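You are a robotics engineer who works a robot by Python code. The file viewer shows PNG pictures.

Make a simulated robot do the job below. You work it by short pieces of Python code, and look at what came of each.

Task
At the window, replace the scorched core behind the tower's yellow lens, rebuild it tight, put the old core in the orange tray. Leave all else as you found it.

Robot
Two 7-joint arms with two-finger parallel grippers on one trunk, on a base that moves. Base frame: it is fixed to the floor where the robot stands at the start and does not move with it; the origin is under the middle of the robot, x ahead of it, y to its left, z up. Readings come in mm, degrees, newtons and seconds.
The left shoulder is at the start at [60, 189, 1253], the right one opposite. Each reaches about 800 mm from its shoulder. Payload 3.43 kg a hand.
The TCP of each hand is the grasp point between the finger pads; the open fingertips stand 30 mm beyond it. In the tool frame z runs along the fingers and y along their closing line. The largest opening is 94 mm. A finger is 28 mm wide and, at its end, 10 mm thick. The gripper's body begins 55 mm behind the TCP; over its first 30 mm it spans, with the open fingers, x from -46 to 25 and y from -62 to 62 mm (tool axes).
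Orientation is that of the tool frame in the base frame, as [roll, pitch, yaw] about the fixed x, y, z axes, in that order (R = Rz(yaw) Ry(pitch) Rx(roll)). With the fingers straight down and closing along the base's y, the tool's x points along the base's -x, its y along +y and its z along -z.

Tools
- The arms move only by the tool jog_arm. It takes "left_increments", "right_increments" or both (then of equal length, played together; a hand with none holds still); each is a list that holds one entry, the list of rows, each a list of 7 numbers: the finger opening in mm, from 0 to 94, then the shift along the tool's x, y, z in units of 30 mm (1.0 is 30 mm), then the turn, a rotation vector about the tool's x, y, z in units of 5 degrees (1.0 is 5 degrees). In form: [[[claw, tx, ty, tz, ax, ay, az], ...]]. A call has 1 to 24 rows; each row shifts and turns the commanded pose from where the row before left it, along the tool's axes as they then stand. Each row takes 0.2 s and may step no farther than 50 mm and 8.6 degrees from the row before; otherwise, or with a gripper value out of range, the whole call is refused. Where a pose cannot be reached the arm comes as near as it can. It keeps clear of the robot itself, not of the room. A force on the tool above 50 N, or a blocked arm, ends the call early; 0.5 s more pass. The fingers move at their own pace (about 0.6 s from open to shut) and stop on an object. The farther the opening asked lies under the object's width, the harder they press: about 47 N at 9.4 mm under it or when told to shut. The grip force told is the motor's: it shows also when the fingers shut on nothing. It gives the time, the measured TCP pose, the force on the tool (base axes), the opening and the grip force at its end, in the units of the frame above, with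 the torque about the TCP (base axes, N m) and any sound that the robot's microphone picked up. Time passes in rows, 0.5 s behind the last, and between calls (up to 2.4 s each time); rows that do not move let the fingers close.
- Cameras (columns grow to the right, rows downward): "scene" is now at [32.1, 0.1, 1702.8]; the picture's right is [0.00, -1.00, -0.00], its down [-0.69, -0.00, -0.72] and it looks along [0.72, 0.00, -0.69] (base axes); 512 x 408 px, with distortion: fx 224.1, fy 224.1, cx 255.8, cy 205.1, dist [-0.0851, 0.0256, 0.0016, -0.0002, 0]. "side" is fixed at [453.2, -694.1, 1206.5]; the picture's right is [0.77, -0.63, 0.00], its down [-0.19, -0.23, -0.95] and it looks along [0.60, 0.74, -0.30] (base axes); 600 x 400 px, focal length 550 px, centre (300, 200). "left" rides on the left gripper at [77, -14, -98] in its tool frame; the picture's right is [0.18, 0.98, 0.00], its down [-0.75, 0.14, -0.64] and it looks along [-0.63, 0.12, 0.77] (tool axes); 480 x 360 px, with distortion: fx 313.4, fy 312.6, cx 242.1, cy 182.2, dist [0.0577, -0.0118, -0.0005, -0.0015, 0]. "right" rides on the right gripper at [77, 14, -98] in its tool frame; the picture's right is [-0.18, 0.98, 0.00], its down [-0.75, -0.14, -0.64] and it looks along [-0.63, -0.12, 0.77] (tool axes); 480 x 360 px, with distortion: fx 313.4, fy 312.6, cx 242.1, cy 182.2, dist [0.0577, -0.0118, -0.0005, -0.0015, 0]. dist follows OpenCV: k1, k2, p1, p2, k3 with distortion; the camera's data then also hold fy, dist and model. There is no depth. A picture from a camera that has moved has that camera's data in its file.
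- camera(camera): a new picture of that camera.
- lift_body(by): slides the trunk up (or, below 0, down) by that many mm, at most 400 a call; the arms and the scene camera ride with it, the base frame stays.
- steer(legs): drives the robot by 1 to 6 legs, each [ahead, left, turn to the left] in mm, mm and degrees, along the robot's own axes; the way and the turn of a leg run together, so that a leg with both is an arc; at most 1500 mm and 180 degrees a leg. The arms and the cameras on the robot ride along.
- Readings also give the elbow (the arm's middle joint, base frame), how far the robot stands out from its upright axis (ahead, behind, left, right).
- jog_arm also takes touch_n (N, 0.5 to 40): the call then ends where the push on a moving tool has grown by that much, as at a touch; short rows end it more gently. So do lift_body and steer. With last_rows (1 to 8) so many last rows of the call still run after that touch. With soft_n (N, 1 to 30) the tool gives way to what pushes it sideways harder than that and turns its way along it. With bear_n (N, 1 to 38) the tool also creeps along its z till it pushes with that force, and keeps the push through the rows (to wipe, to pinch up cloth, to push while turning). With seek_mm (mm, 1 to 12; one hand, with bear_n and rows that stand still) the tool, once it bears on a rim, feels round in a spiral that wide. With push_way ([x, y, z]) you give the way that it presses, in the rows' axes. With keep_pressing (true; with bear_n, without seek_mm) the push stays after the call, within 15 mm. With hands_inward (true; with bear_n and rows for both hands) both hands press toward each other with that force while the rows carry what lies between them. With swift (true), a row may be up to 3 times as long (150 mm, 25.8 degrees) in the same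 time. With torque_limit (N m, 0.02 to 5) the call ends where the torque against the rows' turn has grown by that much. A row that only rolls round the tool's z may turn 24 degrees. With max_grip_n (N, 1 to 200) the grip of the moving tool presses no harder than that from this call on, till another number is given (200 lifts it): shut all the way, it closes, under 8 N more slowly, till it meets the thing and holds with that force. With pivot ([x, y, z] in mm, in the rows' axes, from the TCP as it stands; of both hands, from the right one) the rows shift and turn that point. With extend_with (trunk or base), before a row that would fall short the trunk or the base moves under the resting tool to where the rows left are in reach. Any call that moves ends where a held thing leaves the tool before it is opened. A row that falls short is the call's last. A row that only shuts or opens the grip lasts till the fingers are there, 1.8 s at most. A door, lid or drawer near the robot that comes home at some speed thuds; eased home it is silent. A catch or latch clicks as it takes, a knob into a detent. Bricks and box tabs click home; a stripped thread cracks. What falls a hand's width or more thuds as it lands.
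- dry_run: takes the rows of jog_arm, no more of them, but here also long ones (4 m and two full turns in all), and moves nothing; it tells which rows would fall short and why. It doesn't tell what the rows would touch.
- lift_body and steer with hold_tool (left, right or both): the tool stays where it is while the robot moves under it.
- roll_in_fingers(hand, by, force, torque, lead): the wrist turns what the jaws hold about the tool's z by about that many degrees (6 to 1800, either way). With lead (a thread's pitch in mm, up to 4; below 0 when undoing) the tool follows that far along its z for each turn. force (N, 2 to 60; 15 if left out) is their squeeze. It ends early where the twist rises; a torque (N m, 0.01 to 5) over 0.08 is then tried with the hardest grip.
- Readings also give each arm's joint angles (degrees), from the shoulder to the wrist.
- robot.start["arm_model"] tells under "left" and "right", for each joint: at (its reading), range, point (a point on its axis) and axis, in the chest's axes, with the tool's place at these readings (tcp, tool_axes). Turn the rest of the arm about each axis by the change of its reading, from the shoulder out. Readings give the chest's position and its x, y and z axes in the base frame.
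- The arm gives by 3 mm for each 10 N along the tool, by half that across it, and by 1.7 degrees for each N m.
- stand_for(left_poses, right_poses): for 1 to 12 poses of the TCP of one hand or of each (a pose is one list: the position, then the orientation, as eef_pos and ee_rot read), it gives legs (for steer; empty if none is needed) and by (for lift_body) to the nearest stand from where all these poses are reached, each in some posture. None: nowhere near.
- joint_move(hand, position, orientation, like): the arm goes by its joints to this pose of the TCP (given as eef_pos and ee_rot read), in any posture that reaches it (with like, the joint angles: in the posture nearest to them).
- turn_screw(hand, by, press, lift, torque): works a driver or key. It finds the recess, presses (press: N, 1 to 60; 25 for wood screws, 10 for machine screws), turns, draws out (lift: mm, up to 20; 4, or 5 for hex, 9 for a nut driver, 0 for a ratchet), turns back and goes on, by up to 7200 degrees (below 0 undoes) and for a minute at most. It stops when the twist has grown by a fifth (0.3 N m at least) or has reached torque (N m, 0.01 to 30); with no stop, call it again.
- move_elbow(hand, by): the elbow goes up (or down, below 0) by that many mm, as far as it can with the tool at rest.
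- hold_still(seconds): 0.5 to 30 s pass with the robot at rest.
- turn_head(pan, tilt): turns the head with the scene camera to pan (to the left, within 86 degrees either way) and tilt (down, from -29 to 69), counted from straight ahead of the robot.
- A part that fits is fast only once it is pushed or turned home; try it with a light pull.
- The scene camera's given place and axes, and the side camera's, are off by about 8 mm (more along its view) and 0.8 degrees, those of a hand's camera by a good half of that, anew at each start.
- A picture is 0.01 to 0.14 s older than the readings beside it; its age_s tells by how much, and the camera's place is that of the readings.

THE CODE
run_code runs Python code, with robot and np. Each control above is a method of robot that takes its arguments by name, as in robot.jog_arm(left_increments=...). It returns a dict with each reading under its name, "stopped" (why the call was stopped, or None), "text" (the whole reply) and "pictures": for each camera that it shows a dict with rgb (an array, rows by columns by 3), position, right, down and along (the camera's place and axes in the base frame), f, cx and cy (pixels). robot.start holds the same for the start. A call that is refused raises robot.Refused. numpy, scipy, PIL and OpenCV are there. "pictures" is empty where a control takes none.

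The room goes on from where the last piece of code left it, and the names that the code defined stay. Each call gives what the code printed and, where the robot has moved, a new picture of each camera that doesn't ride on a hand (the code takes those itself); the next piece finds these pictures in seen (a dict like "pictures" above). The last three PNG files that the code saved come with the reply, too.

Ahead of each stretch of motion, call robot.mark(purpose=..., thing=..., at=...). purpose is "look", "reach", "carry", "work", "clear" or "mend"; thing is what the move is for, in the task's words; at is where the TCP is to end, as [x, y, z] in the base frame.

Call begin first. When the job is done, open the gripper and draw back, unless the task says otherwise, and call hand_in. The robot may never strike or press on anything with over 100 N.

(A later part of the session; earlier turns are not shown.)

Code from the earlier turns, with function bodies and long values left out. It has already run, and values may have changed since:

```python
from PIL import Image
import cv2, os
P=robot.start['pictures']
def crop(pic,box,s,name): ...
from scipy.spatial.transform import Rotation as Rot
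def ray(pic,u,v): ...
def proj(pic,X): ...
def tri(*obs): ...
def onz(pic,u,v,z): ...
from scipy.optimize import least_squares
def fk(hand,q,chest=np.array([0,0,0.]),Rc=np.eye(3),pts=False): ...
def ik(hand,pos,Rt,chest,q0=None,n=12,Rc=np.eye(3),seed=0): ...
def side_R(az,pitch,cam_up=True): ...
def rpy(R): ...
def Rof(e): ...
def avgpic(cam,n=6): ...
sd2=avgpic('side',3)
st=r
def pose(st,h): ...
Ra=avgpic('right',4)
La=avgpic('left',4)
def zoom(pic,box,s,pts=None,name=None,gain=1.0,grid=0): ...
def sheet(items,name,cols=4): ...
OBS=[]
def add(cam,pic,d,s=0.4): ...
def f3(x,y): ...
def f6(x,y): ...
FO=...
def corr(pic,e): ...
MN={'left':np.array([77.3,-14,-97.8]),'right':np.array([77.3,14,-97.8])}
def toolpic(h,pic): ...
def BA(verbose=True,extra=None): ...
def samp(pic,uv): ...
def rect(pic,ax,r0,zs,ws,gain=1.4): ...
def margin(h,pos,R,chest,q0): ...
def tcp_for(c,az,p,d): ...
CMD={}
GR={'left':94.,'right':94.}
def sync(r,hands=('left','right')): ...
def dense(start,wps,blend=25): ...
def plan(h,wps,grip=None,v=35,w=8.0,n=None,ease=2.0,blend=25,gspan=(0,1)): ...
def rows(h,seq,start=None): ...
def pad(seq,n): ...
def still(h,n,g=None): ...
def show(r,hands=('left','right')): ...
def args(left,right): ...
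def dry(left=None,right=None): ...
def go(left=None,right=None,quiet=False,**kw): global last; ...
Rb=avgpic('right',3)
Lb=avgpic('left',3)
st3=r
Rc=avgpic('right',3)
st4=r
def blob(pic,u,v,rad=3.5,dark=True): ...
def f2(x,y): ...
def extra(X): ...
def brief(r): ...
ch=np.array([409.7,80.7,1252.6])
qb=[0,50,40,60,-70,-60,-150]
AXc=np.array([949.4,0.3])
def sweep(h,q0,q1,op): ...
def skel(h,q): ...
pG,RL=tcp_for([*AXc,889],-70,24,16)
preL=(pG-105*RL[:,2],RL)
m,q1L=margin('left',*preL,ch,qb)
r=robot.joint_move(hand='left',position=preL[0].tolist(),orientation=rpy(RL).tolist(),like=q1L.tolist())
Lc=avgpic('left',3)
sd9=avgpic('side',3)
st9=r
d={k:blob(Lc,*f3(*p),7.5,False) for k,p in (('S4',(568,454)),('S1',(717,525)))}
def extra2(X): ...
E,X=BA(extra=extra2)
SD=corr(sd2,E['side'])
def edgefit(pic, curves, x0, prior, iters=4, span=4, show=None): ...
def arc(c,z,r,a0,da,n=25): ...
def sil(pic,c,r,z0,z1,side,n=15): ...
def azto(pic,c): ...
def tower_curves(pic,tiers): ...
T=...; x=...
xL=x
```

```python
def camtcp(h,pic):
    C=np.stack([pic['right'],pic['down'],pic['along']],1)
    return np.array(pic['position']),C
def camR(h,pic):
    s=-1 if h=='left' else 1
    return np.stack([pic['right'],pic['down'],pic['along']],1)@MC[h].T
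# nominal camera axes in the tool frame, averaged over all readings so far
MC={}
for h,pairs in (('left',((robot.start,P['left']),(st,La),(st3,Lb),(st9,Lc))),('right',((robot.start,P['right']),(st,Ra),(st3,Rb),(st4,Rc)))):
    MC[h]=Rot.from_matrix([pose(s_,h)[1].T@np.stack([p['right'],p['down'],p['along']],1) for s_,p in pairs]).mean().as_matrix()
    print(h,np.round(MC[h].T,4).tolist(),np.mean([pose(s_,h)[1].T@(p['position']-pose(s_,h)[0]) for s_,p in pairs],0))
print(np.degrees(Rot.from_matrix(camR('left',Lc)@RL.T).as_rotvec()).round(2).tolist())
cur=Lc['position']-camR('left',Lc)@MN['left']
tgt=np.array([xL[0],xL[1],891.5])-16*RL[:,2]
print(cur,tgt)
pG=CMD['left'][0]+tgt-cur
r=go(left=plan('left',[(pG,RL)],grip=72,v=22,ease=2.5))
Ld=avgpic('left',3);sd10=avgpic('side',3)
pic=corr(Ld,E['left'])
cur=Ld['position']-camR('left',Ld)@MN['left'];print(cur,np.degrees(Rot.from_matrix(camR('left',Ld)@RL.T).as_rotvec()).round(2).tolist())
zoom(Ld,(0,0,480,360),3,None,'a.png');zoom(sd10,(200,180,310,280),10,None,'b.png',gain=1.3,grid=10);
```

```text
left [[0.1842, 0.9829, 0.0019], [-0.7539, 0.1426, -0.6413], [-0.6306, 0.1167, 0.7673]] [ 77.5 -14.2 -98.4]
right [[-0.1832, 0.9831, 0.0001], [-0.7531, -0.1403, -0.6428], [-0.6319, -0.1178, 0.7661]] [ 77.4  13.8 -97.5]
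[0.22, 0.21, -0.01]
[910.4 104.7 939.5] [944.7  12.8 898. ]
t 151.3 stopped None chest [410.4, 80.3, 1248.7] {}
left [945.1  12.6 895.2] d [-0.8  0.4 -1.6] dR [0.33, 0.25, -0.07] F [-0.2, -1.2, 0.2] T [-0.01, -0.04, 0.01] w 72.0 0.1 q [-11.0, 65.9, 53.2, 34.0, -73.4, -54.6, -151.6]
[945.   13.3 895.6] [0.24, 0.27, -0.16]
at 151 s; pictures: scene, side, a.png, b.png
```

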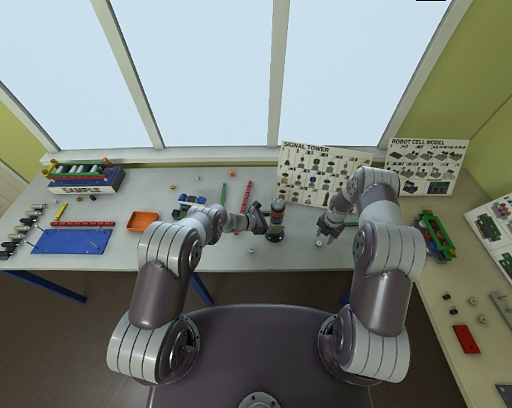

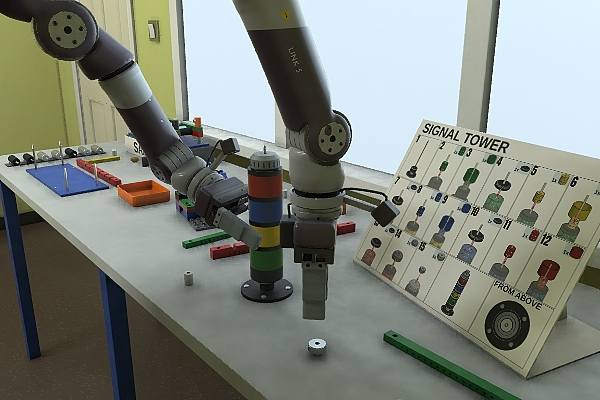

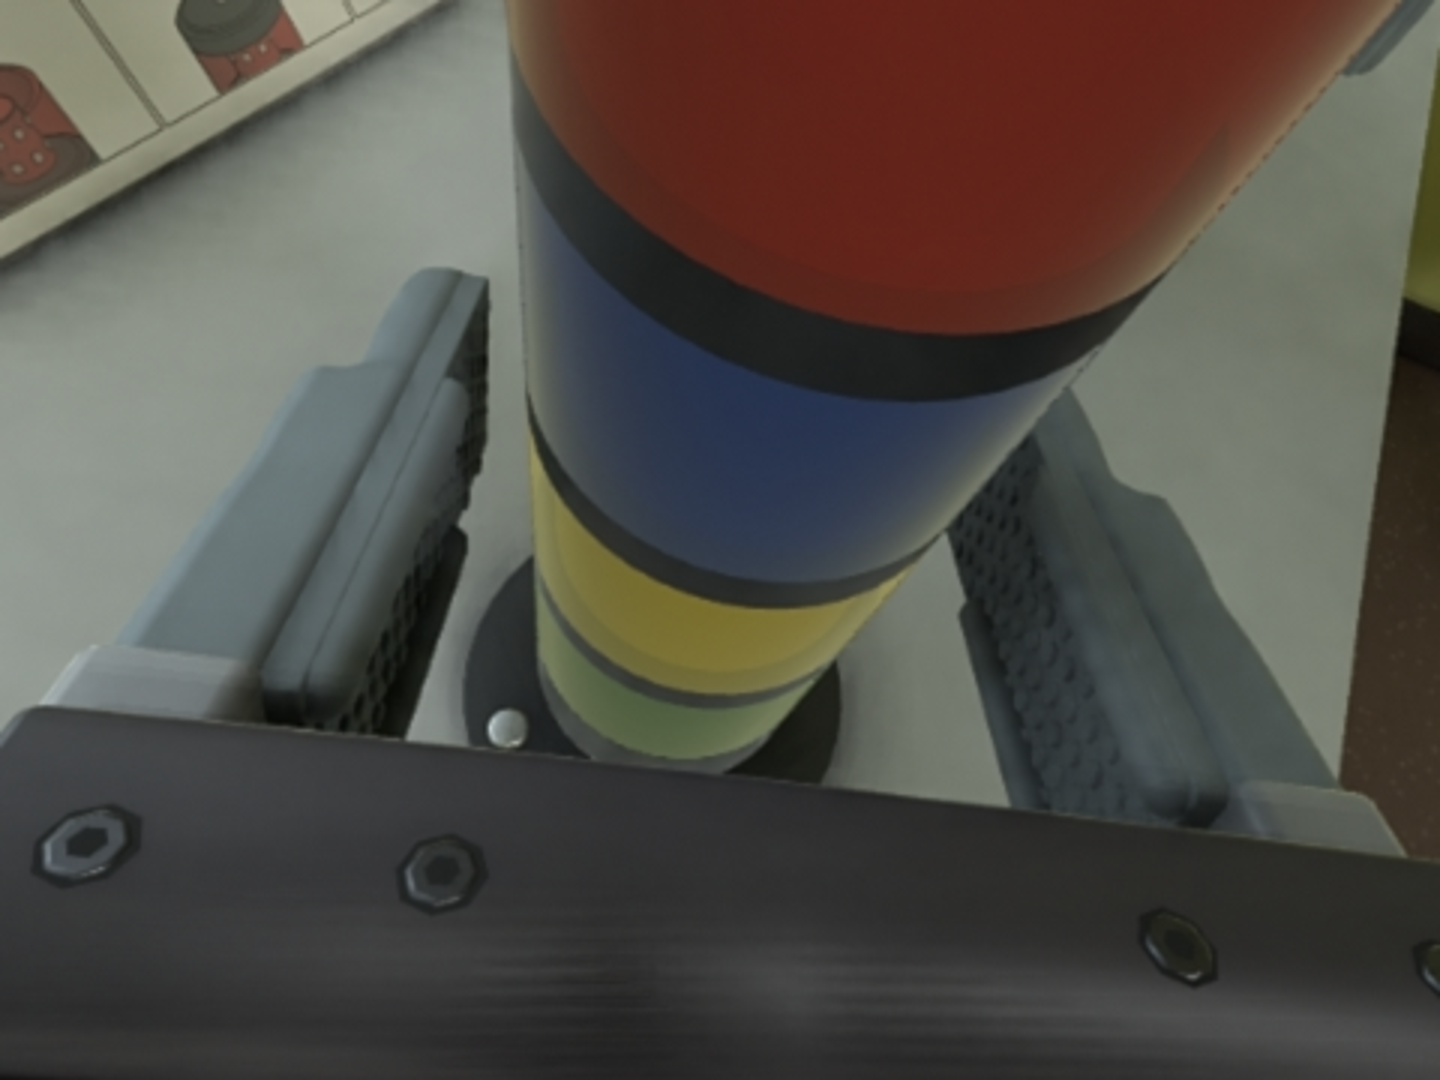

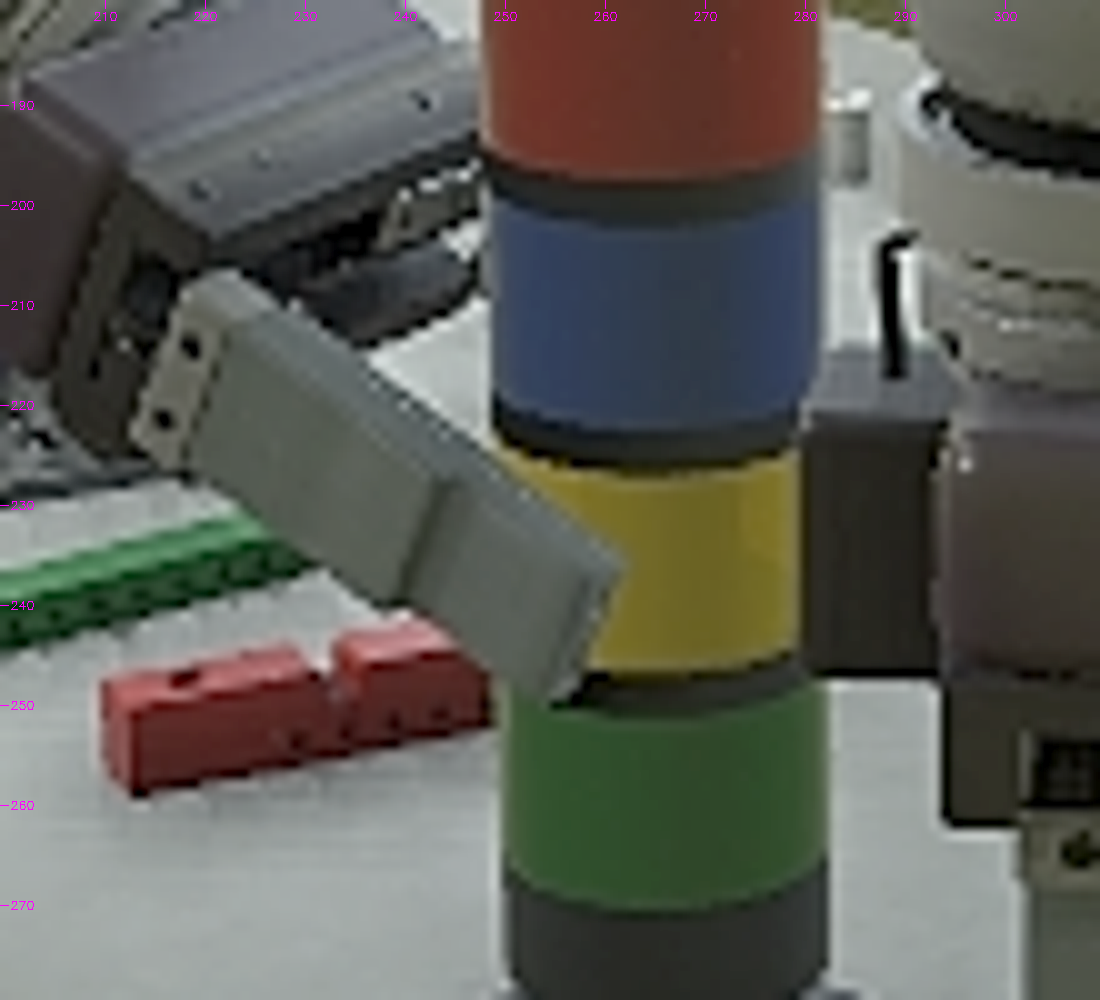

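```python
def nompic(h,pic,p,R):
    # calibrated hand camera for a tool at pose (p,R)
    q=dict(pic);q['position']=p+R@MN[h];C=R@MC[h];q['right'],q['down'],q['along']=C[:,0],C[:,1],C[:,2];return corr(q,E[h])
def stack_curves(pic,arcs,sils):
    def cv_(x):
        c=x[:2];a0=azto(pic,c);o=[arc(c,x[2]+z,x[3],a0,52) for z in arcs]
        o+=[sil(pic,c,x[3],x[2]+a,x[2]+b,s_) for a,b,s_ in sils]
        Rt=Rot.from_rotvec(np.radians([x[4],x[5],0])).as_matrix();c0=np.array([*c,x[2]+17])
        return [(p-c0)@Rt.T+c0 for p in o]
    return cv_
Ah=np.array([np.cos(np.radians(-70)),np.sin(np.radians(-70)),0]);Yh=RL[:,1]
def fitstack(pic,arcs=(-8,0,34,42,76,84),sils=((3,32,1),(3,32,-1),(45,74,1),(45,74,-1),(87,100,1),(87,100,-1)),nm=None):
    q=nompic('left',pic,np.zeros(3),RL)
    c=16*RL[:,2]
    x,rs,n,T=edgefit(q,stack_curves(q,arcs,sils),[c[0],c[1],c[2]-18,28,0,0],[3,3,3,.1,1,1],span=6,iters=5)
    v=np.array([x[0],x[1],0]);w=np.array([x[4],x[5],0])
    print('ahead %.2f lateral %.2f bottom %.2f r %.2f roll %.2f pitch %.2f'%(v@Ah,v@Yh,x[2],x[3],w@Ah,w@Yh),round(rs,2),n)
    if nm: zoom(pic,(140,0,480,270),4,T,nm)
    return x
x=fitstack(Ld,nm='a.png');print('nominal ahead',16*np.cos(np.radians(24)),'pad centre at axis',-16*np.sin(np.radians(24)))
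p,R=pose(r,'left')
T=np.array([[x_,37.4,31] for x_ in(13.6,-13.6)]+[[x_,46,31] for x_ in(13.6,-13.6)])
zoom(sd10,(235,215,275,260),20,proj(SD,p+T@R.T),'b.png',gain=1.3,grid=5);
```

```text
ahead 14.79 lateral -0.42 bottom -24.83 r 27.99 roll -0.02 pitch 0.61 0.18 215
nominal ahead 14.616727322281614 pad centre at axis -6.507786289212803
at 151 s; pictures: a.png, b.png
```

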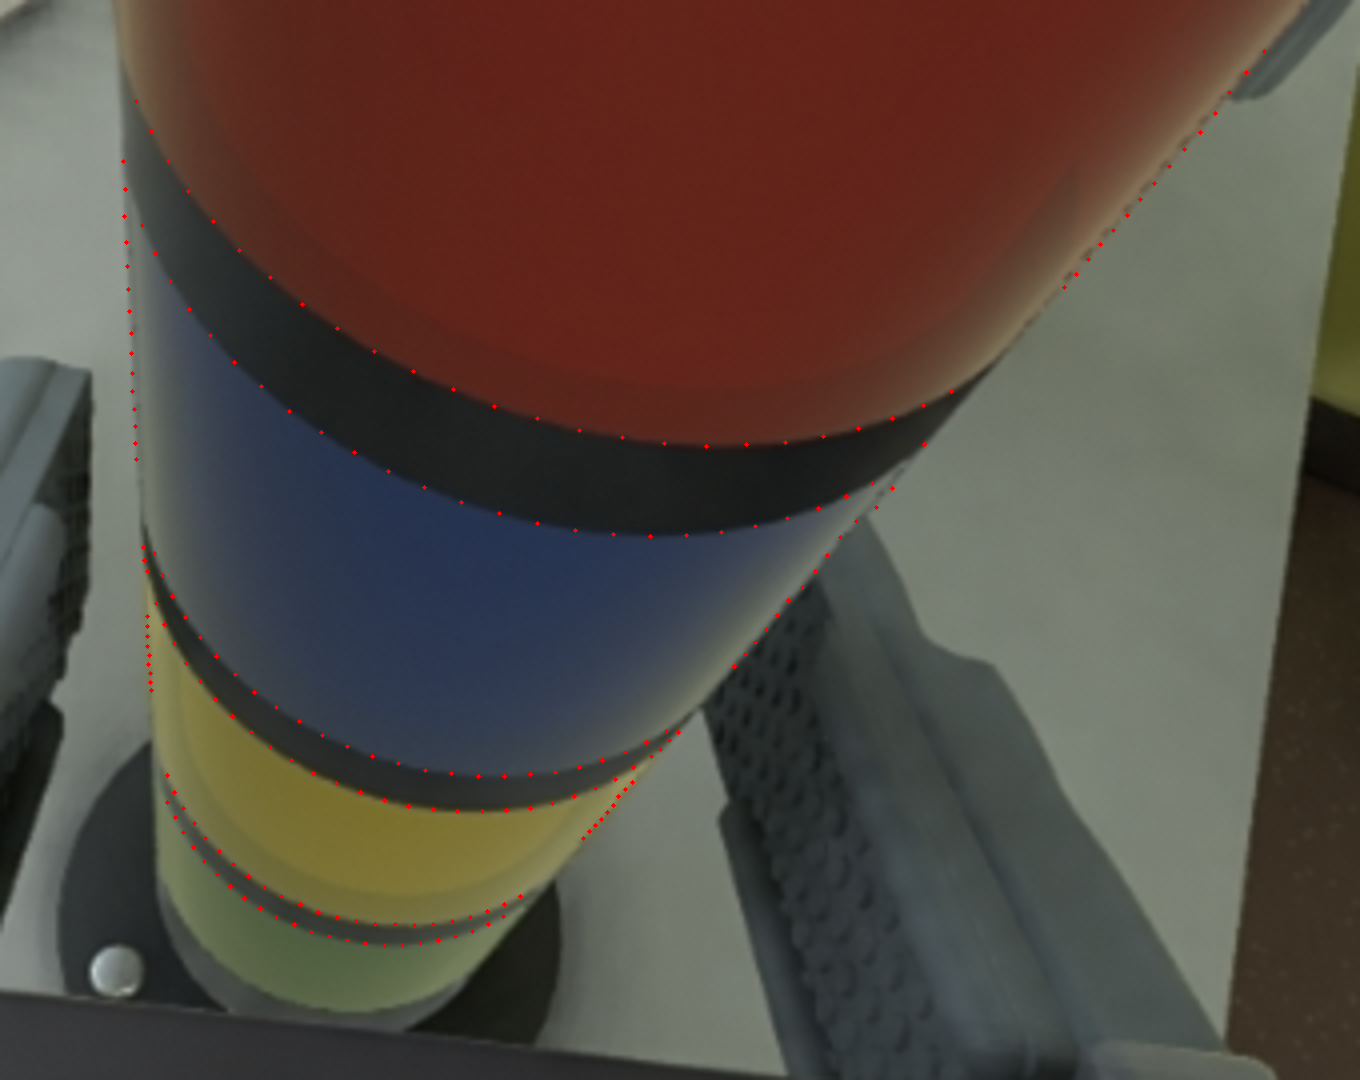

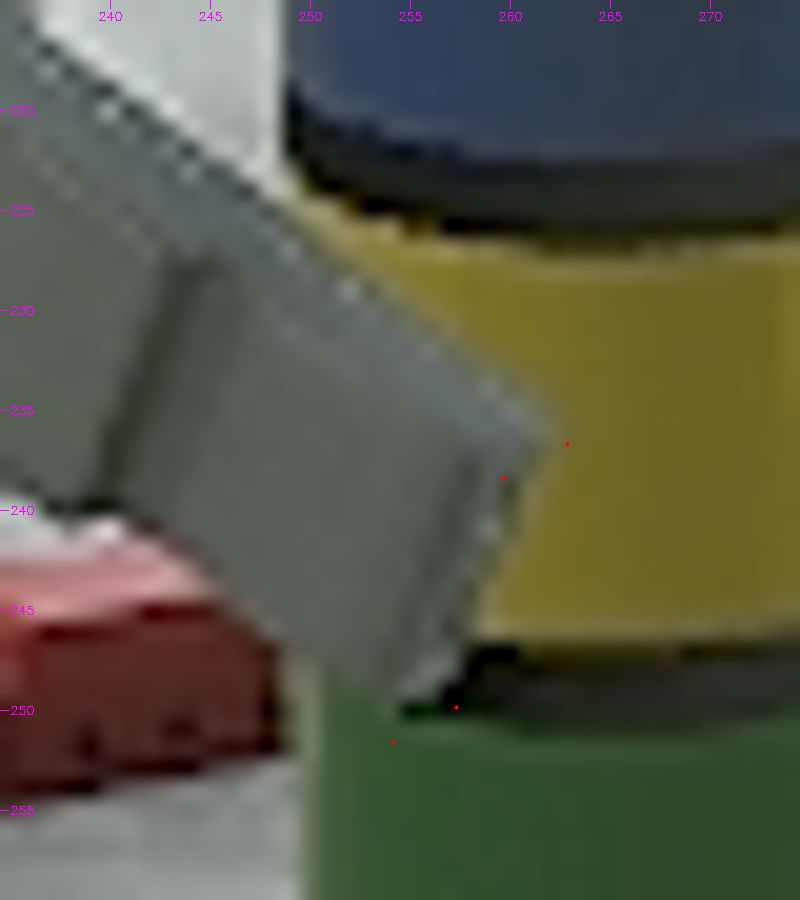

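```python
pG=CMD['left'][0]+np.array([0,0,2.0])-0.42*Yh
r=go(left=[(pG,RL,62)]+[(pG,RL,45)]*7,max_grip_n=20)
Le=avgpic('left',3);sd11=avgpic('side',3)
x=fitstack(Le,nm='a.png');print(r['text'])
zoom(sd11,(200,130,310,280),7,None,'b.png',gain=1.3,grid=10);
```

```text
t 153.8 stopped None chest [410.3, 80.2, 1248.7] {'left_mean force': [-0.15, -0.64, 0.49], 'right_mean force': [-0.04, -0.07, 0.09]}
left [946.5  12.1 898.8] d [ 0.2 -0.3  0. ] dR [0.09, 0.03, 0.1] F [0.0, -0.4, 0.5] T [-0.03, -0.01, -0.02] w 56.6 16.5 q [-11.0, 65.5, 53.5, 34.1, -73.2, -54.8, -151.8]
ahead 13.53 lateral -0.31 bottom -25.72 r 27.63 roll -0.36 pitch 0.70 0.22 208
t: 153.8
left_eef_pos: [946.5, 12.1, 898.8]
left_ee_rot: [180.0, -65.9, -69.9]
left_contact_force: [0.0, -0.4, 0.5]
left_mean force: [-0.15, -0.64, 0.49]
left_wrist_torque: [-0.03, -0.01, -0.02]
left_gripper_width: 56.6
left_finger_force: 16.5
left_joint angles: [-11.0, 65.5, 53.5, 34.1, -73.2, -54.8, -151.8]
left_elbow: [727.6, 218.0, 1208.4]
right_eef_pos: [884.1, -200.9, 884.1]
right_ee_rot: [179.9, 0.2, -45.0]
right_contact_force: [0.2, -0.4, -0.2]
right_mean force: [-0.04, -0.07, 0.09]
right_wrist_torque: [0.0, 0.0, 0.01]
right_gripper_width: 43.7
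right_finger_force: 0.1
right_joint angles: [12.5, 52.8, 32.1, 71.6, 0.1, 23.6, -147.9]
right_elbow: [747.0, -170.5, 1327.6]
left joints allow a turn about the tool's z of: [30.0, -330.0]
trunk travel left (down, up): [-825.0, 165.0]
robot x, y, heading: [409.5, 81.5, -0.3]
stands out: [587.0, 246.0, 265.0, 373.0]
chest position: [410.3, 80.2, 1248.7]
chest axes: [[1.0, -0.0016, -0.0023], [0.0016, 1.0, 0.0007], [0.0023, -0.0007, 1.0]]
head pan, tilt: [0.0, 51.9]
at 154 s; pictures: scene, side, a.png, b.png
```

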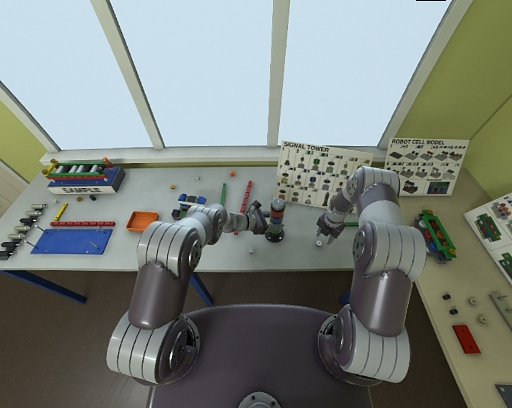

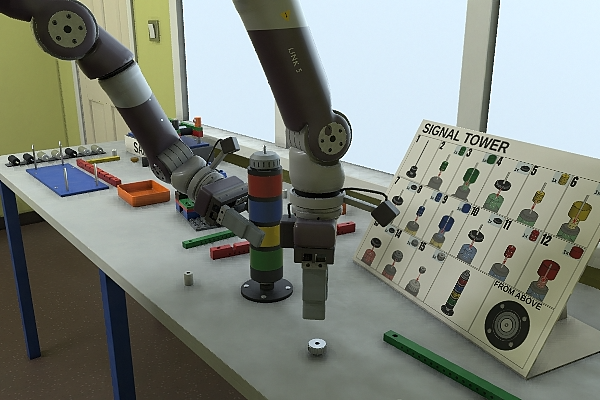

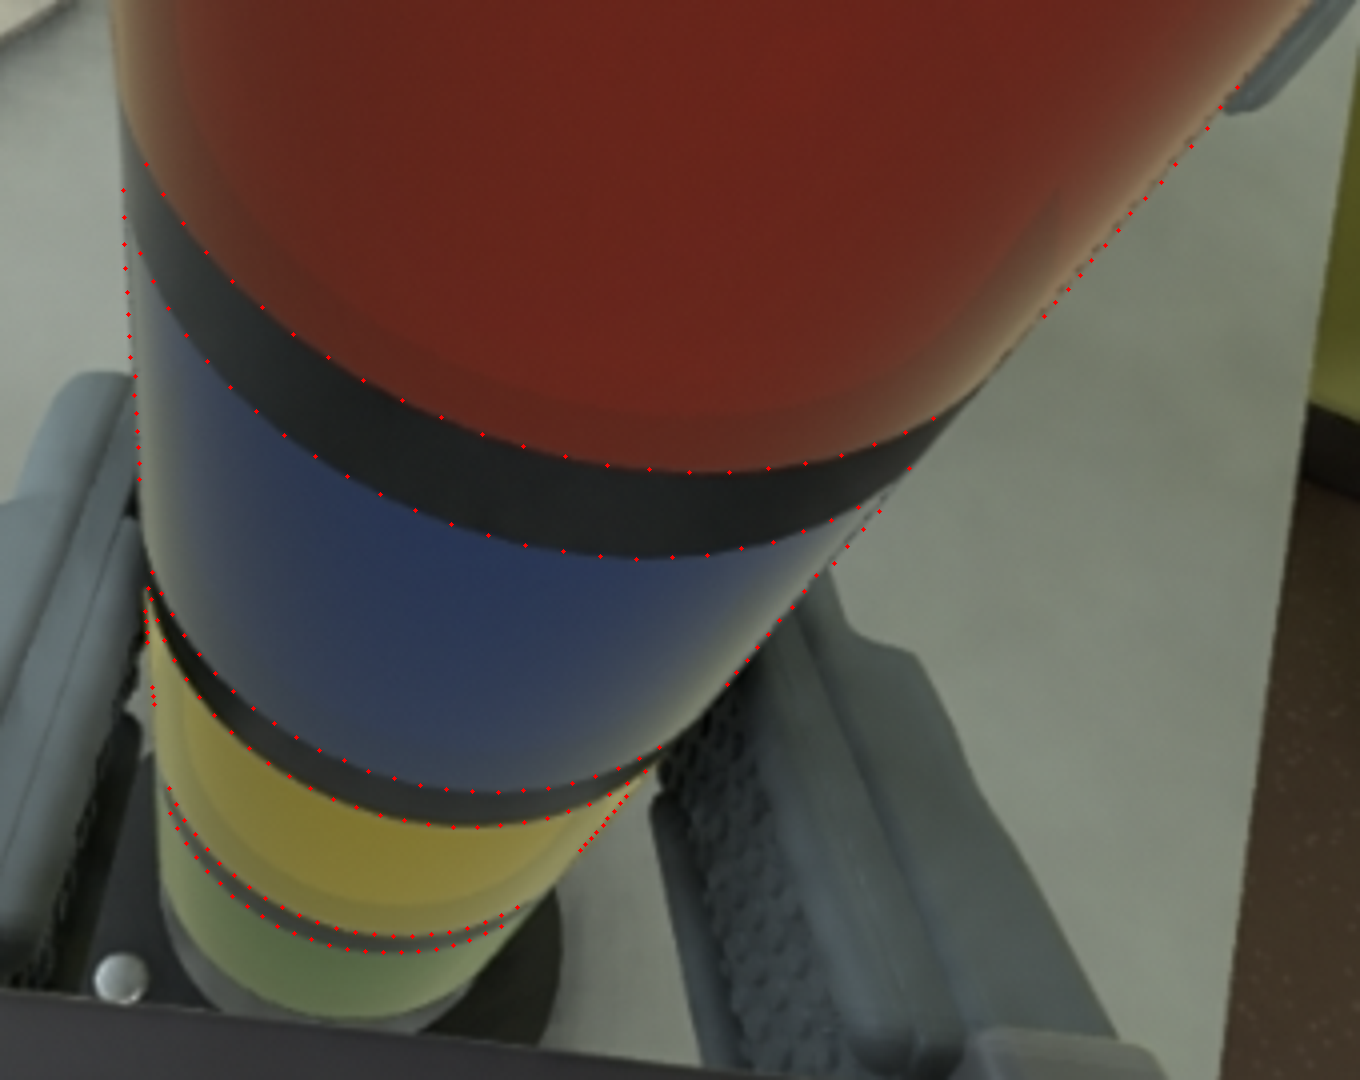

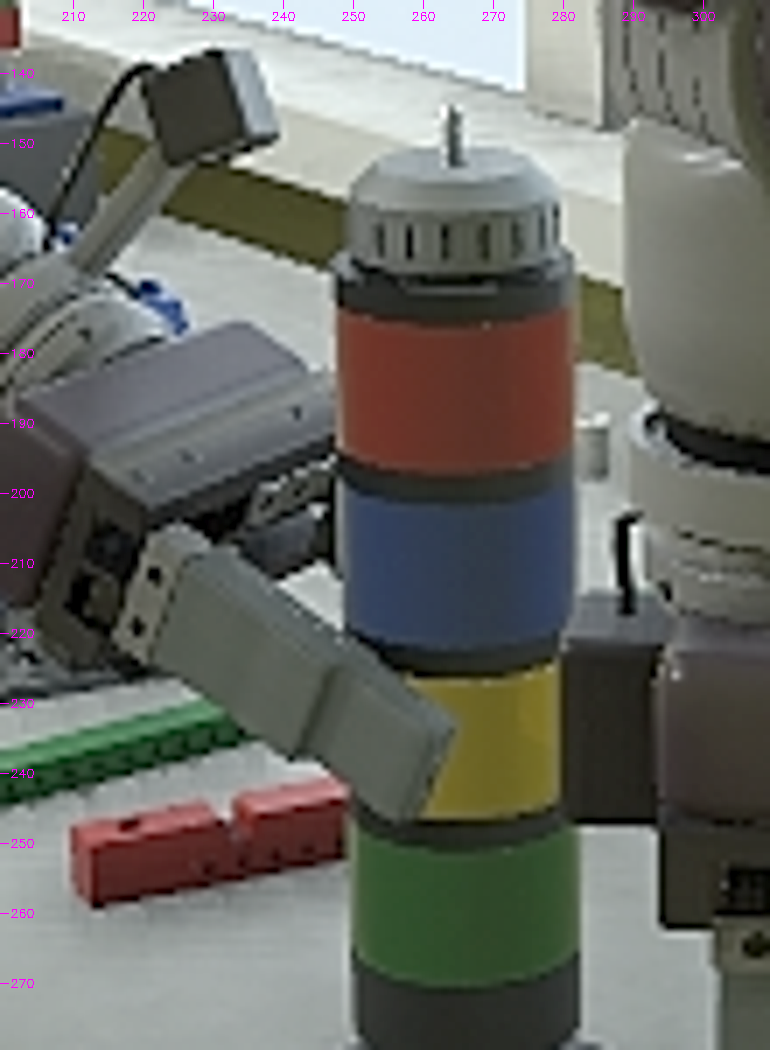

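```python
robot.mark(purpose="carry",thing="yellow lens with the tiers above it",at=[946,115,1075])
pG=CMD['left'][0].copy();LOG=[(0,Le,sd11)]
r=go(left=plan('left',[(pG+[0,0,10],RL)],n=4,ease=1)+[(pG+[0,0,10],RL,45)]*2,touch_n=9)
Lf=avgpic('left',3);sd12=avgpic('side',3);LOG.append((10,Lf,sd12))
x=fitstack(Lf,arcs=(0,34,42,76,84),nm='a.png')
zoom(sd12,(200,130,310,280),7,None,'b.png',gain=1.3,grid=10);
```

```text
t 155.2 stopped None chest [410.5, 80.1, 1248.7] {'left_mean force': [-0.58, -0.99, -1.72], 'right_mean force': [-0.6, 0.28, 0.17]}
left [946.2  12.7 906.5] d [-0.1  0.3 -2.3] dR [0.28, 0.1, -0.0] F [0.1, -0.4, -1.9] T [0.03, 0.03, -0.03] w 56.5 18.4 q [-11.0, 63.0, 54.4, 35.5, -73.4, -54.6, -151.6]
ahead 13.77 lateral -0.21 bottom -26.13 r 27.84 roll -0.27 pitch 0.44 0.2 169
at 155 s; pictures: scene, side, a.png, b.png
```

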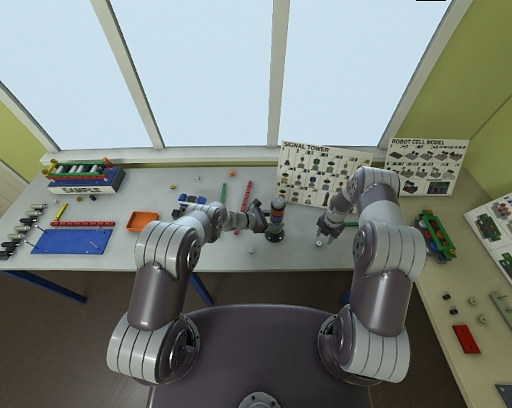

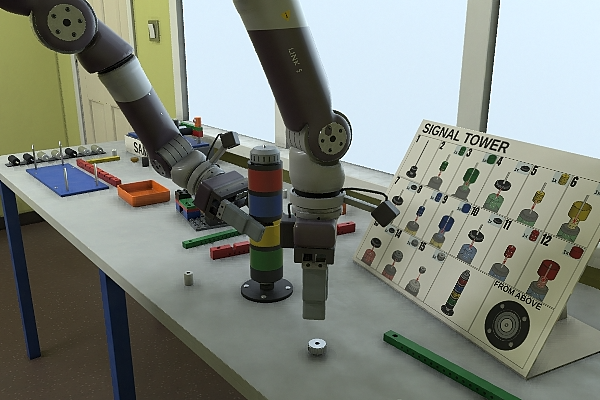

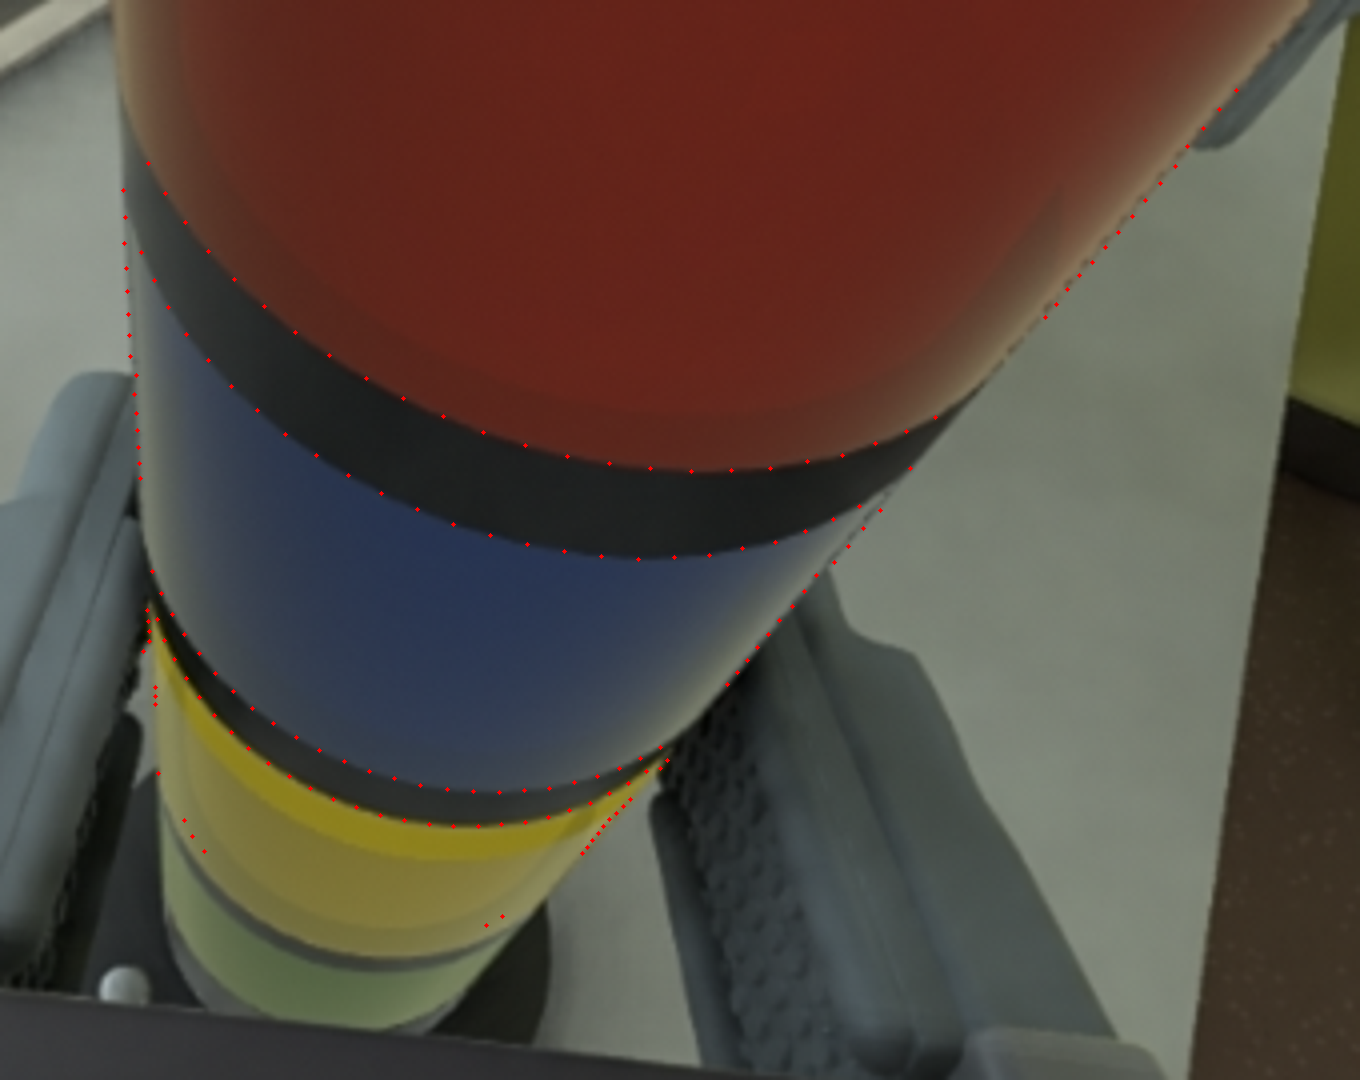

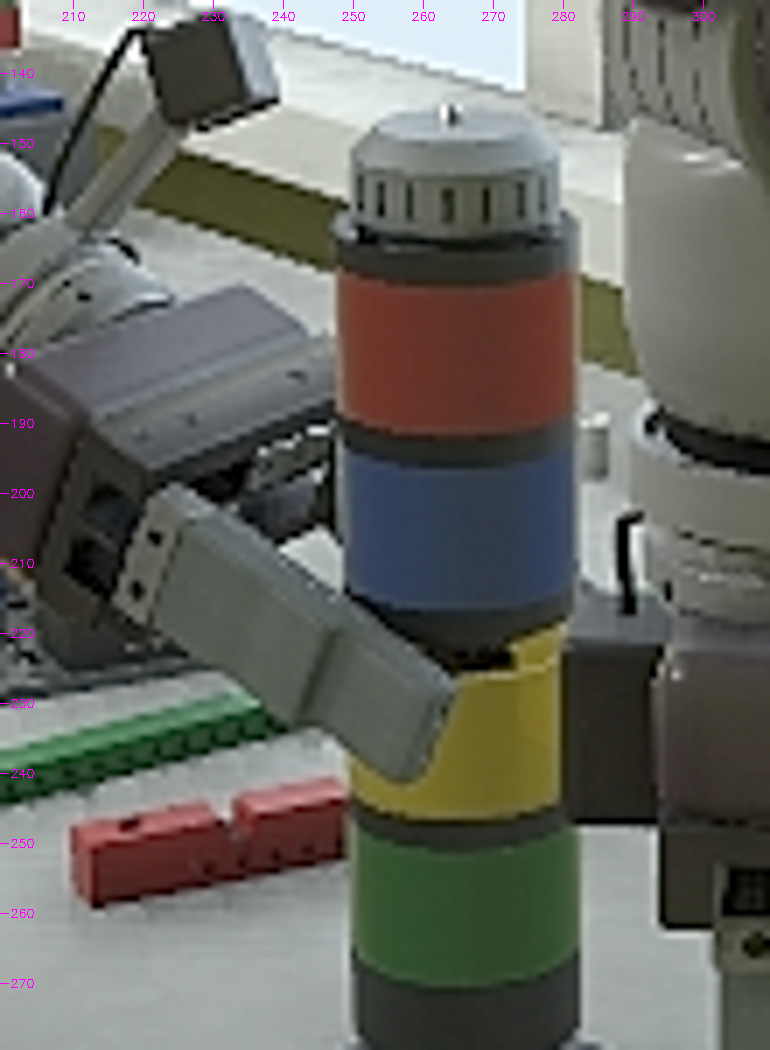

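```python
sd12=avgpic('side',8)
zoom(sd12,(240,200,295,255),20,None,'a.png',gain=1.8,grid=5);
zoom(Lf,(120,100,260,240),8,None,'b.png',gain=1.6,grid=10);
for p_ in (4,8):
  for az in (-70,-75):
    for c in ([949.4,.3,889],[949.4,.3,1070],[950,105,1070]):
        print('L',p_,az,c,*margin('left',*tcp_for(c,az,p_,19),ch,qb))
```

```text
L 4 -70 [949.4, 0.3, 889] 15 [  -8.3   87.5   46.8   16.8  -66.6  -73.1 -153.6]
L 4 -70 [949.4, 0.3, 1070] 15 [  -8.3   43.8   52.4   58.9  -65.5  -74.8 -157.4]
L 4 -70 [950, 105, 1070] 15 [   6.4   45.5   48.1   63.3  -79.   -81.  -157.1]
L 4 -75 [949.4, 0.3, 889] 15 [  -7.2   92.2   39.3   16.7  -72.9  -75.  -149.6]
L 4 -75 [949.4, 0.3, 1070] 18 [  -7.2   47.8   47.8   57.2  -71.8  -76.4 -154.1]
L 4 -75 [950, 105, 1070] 19 [   6.9   47.8   47.8   57.1  -84.6  -82.7 -152.7]
L 8 -70 [949.4, 0.3, 889] 15 [  -8.5   82.4   51.6   16.8  -68.4  -69.4 -152.7]
L 8 -70 [949.4, 0.3, 1070] 15 [  -8.5   42.8   48.1   64.5  -66.8  -71.1 -157.3]
L 8 -70 [950, 105, 1070] 15 [   6.2   44.3   44.3   68.3  -80.4  -77.2 -157. ]
L 8 -75 [949.4, 0.3, 889] 15 [  -7.4   86.8   44.5   16.8  -74.9  -71.5 -148.9]
L 8 -75 [949.4, 0.3, 1070] 19 [  -7.4   45.8   45.8   60.8  -73.6  -72.6 -153.3]
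L 8 -75 [950, 105, 1070] 20 [   6.7   45.8   45.8   60.8  -86.3  -79.  -152.2]
at 155 s; pictures: a.png, b.png
```

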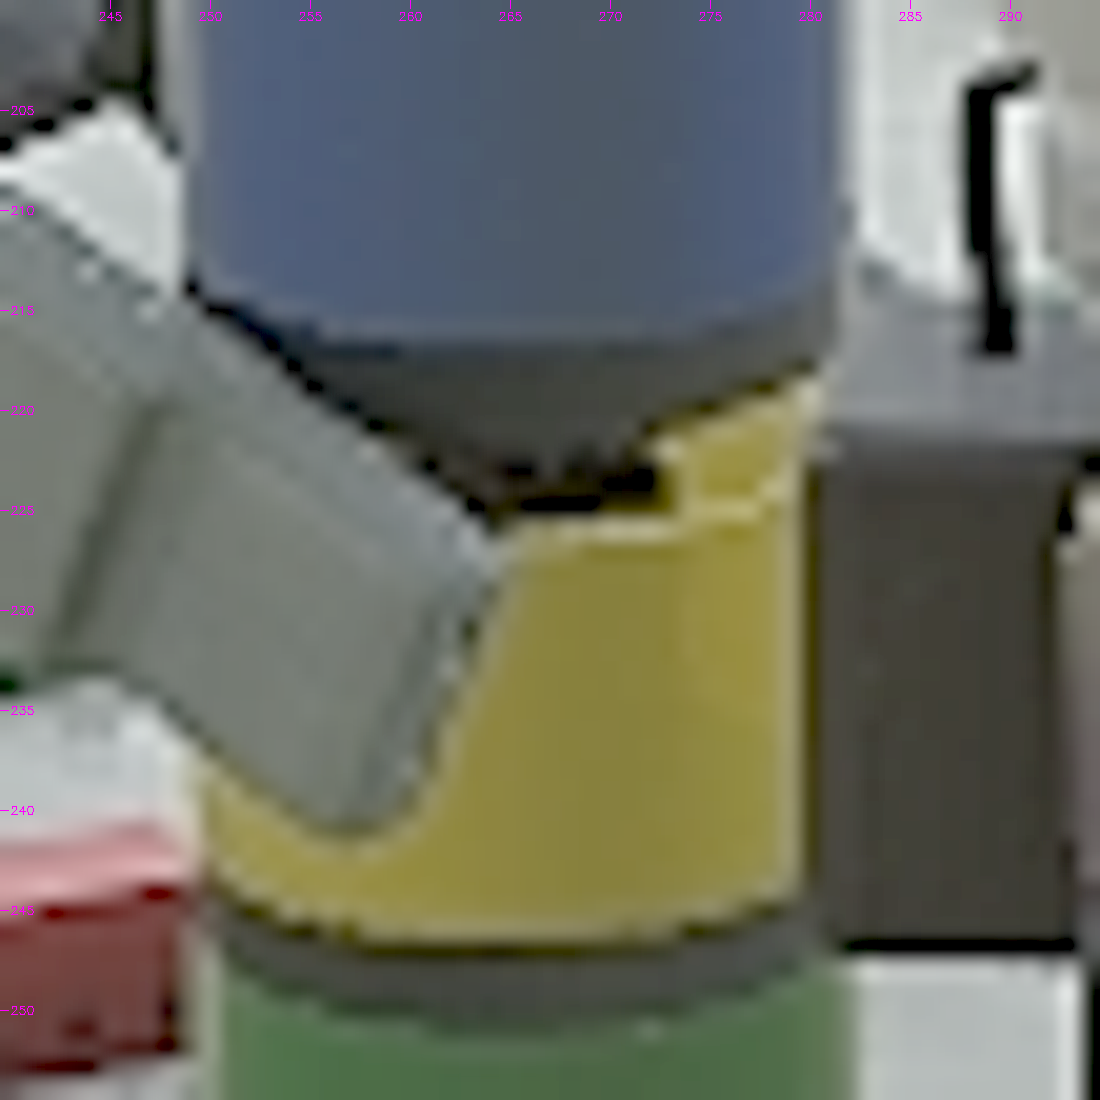

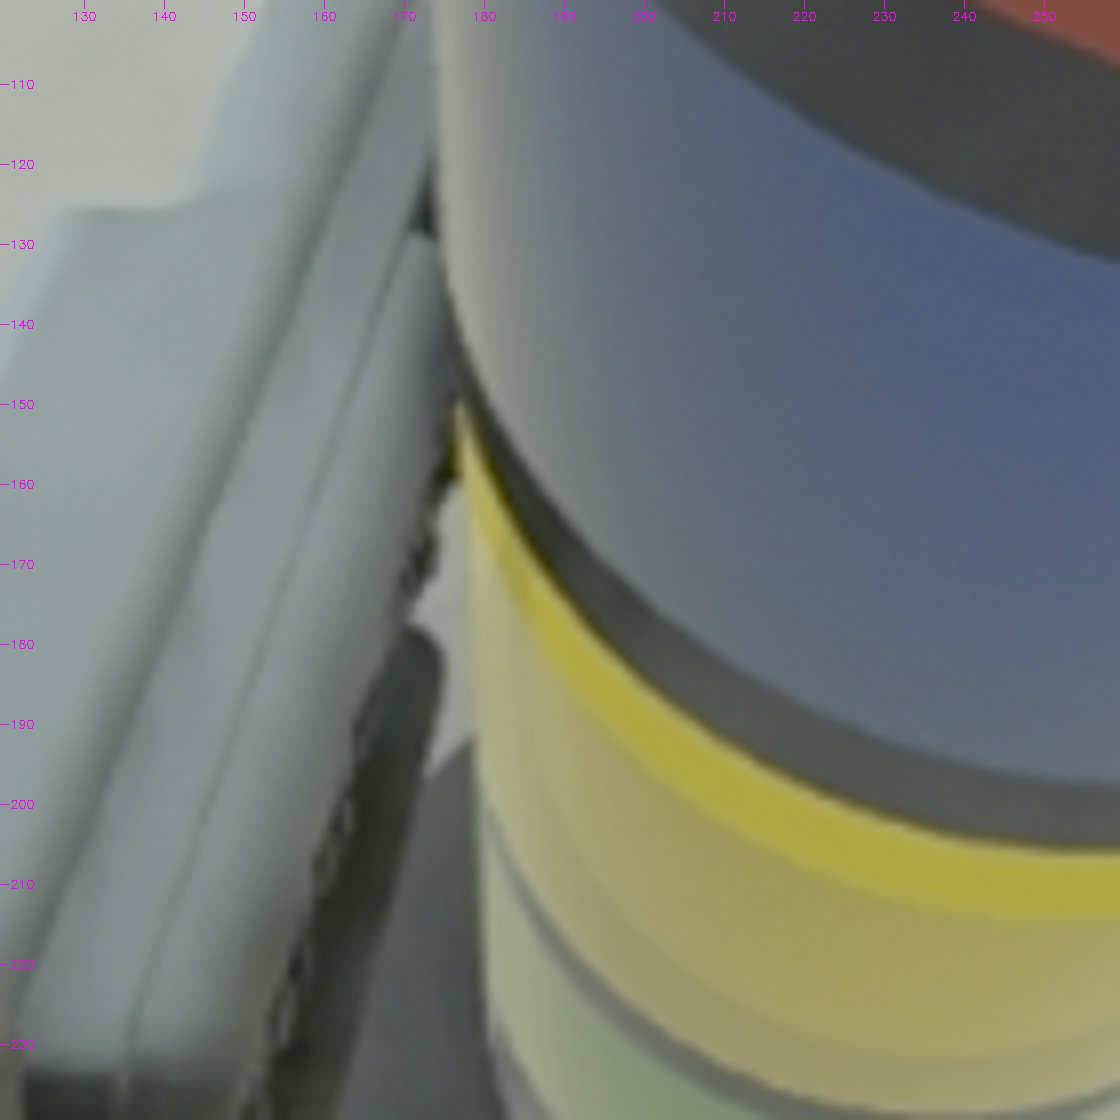

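```python
robot.mark(purpose="mend",thing="yellow lens",at=[943,18,890])
r=go(left=plan('left',[(pG+[0,0,0.2],RL)],n=5,ease=1.5)+[(pG+[0,0,0.2],RL,45)]*2)
Lg=avgpic('left',3);x=fitstack(Lg);sd13=avgpic('side',3)
print(np.abs(sd13['rgb'].astype(float)-sd11['rgb'])[140:250,245:285].mean())
Image.fromarray(np.hstack([zoom(sd11,(230,135,300,275),7,gain=1.3,grid=10),zoom(sd13,(230,135,300,275),7,gain=1.3,grid=10)])).save('a.png')
```

```text
t 156.7 stopped None chest [410.4, 80.2, 1248.7] {'left_mean force': [-0.37, -0.34, -1.45], 'right_mean force': [-0.24, -0.14, -0.01]}
left [945.8  11.  898.3] d [-0.5 -1.4 -0.7] dR [0.2, 0.03, -0.01] F [-0.3, -0.4, -1.2] T [-0.01, 0.01, -0.02] w 56.5 18.7 q [-11.1, 65.3, 53.4, 34.2, -73.2, -54.6, -151.7]
ahead 14.58 lateral -0.06 bottom -27.41 r 28.43 roll -0.10 pitch -0.02 0.25 203
5.264848484848485
at 157 s; pictures: scene, side, a.png
```

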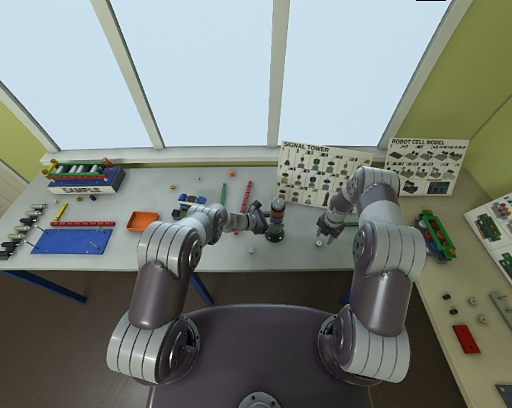

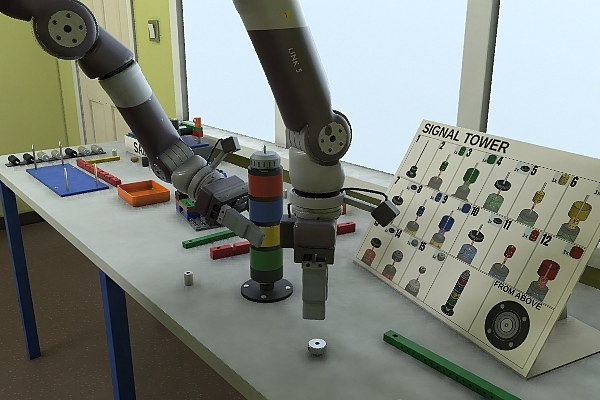

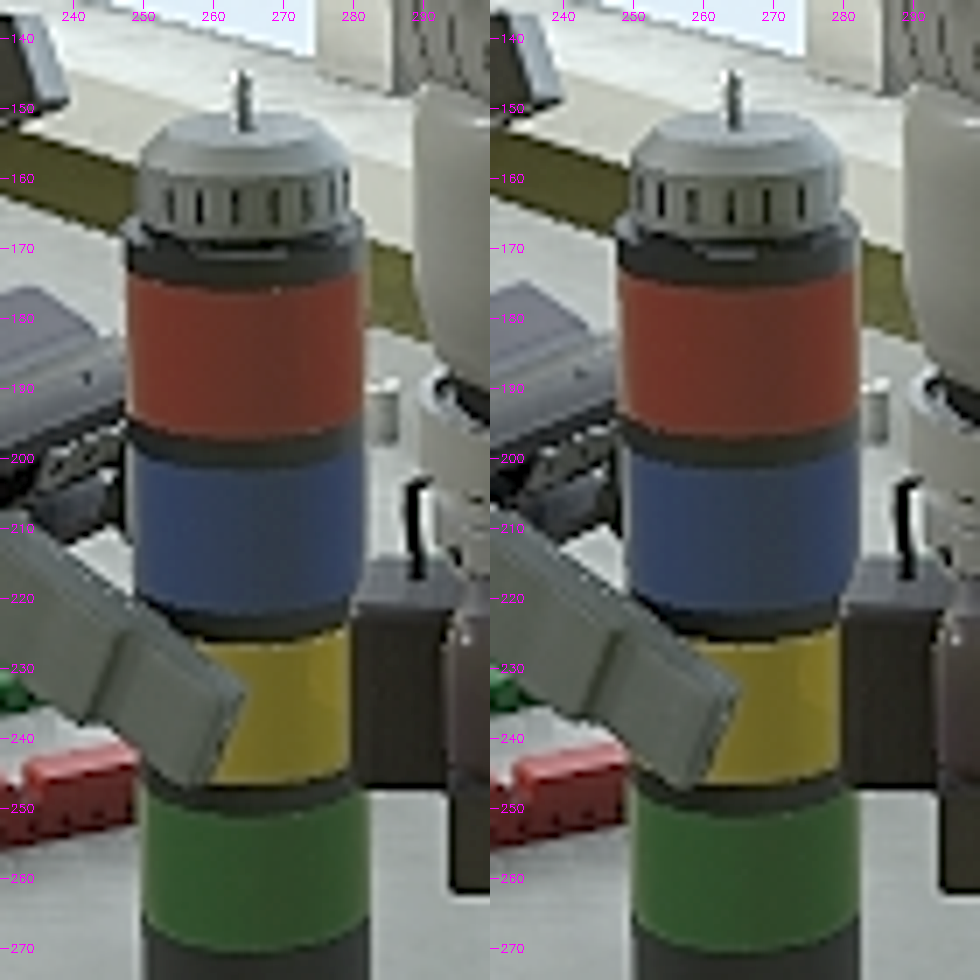

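```python
Cc=pG+14.1*Ah-0.1*Yh;Cc[2]=pG[2]-27.0+17   # lens centre in the left arm's commanded frame
print(Cc)
RL24=RL;pG2,RL=tcp_for(Cc,-70,5,18)
s=[(pG+[0,0,-0.5],RL24,45),(pG+[0,0,-0.5],RL24,72),(pG+[0,0,-0.5],RL24,72),(pG+[0,0,-0.5],RL24,72)]
sv=CMD['left'];CMD['left']=(s[-1][0],RL24);GR['left']=72
s+=plan('left',[(pG2,RL)],w=4,ease=1.5);CMD['left']=sv
dry(left=s)
r=go(left=s)
Lh=avgpic('left',3);sd14=avgpic('side',4)
def fitstack(pic,arcs=(-8,0,34,42,76),sils=((3,32,1),(3,32,-1),(45,74,1),(45,74,-1)),nm=None,x0=None):
    q=nompic('left',pic,np.zeros(3),RL)
    c=18*RL[:,2]
    x,rs,n,T=edgefit(q,stack_curves(q,arcs,sils),x0 if x0 is not None else [c[0],c[1],c[2]-17,27.9,0,0],[3,3,3,.005,1,1],span=6,iters=5)
    v=np.array([x[0],x[1],0]);w=np.array([x[4],x[5],0])
    print('ahead %.2f lateral %.2f bottom %.2f r %.2f roll %.2f pitch %.2f'%(v@Ah,v@Yh,x[2],x[3],w@Ah,w@Yh),round(rs,2),n)
    if nm: zoom(pic,(80,0,420,270),4,T,nm)
    return x
x=fitstack(Lh,nm='a.png');print('want ahead',18*np.cos(np.radians(5)),'bottom',-18*np.sin(np.radians(5))-17)
zoom(sd14,(215,200,295,270),14,None,'b.png',gain=1.5,grid=5);
```

```text
[951.2  -0.8 888.8]
11 0 every row is in reach
t 159.5 stopped None chest [410.4, 80.4, 1248.7] {}
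left [944.1  15.9 888.6] d [-1.  -0.1 -1.7] dR [0.13, -0.07, 0.1] F [-0.3, 0.4, -0.6] T [0.02, -0.01, 0.03] w 72.1 0.1 q [-8.5, 85.0, 46.1, 21.8, -66.2, -72.9, -155.5]
ahead 18.53 lateral -0.51 bottom -17.59 r 27.90 roll -0.52 pitch 0.37 0.28 159
want ahead 17.93150456565142 bottom -18.568803369457846
at 159 s; pictures: scene, side, a.png, b.png
```

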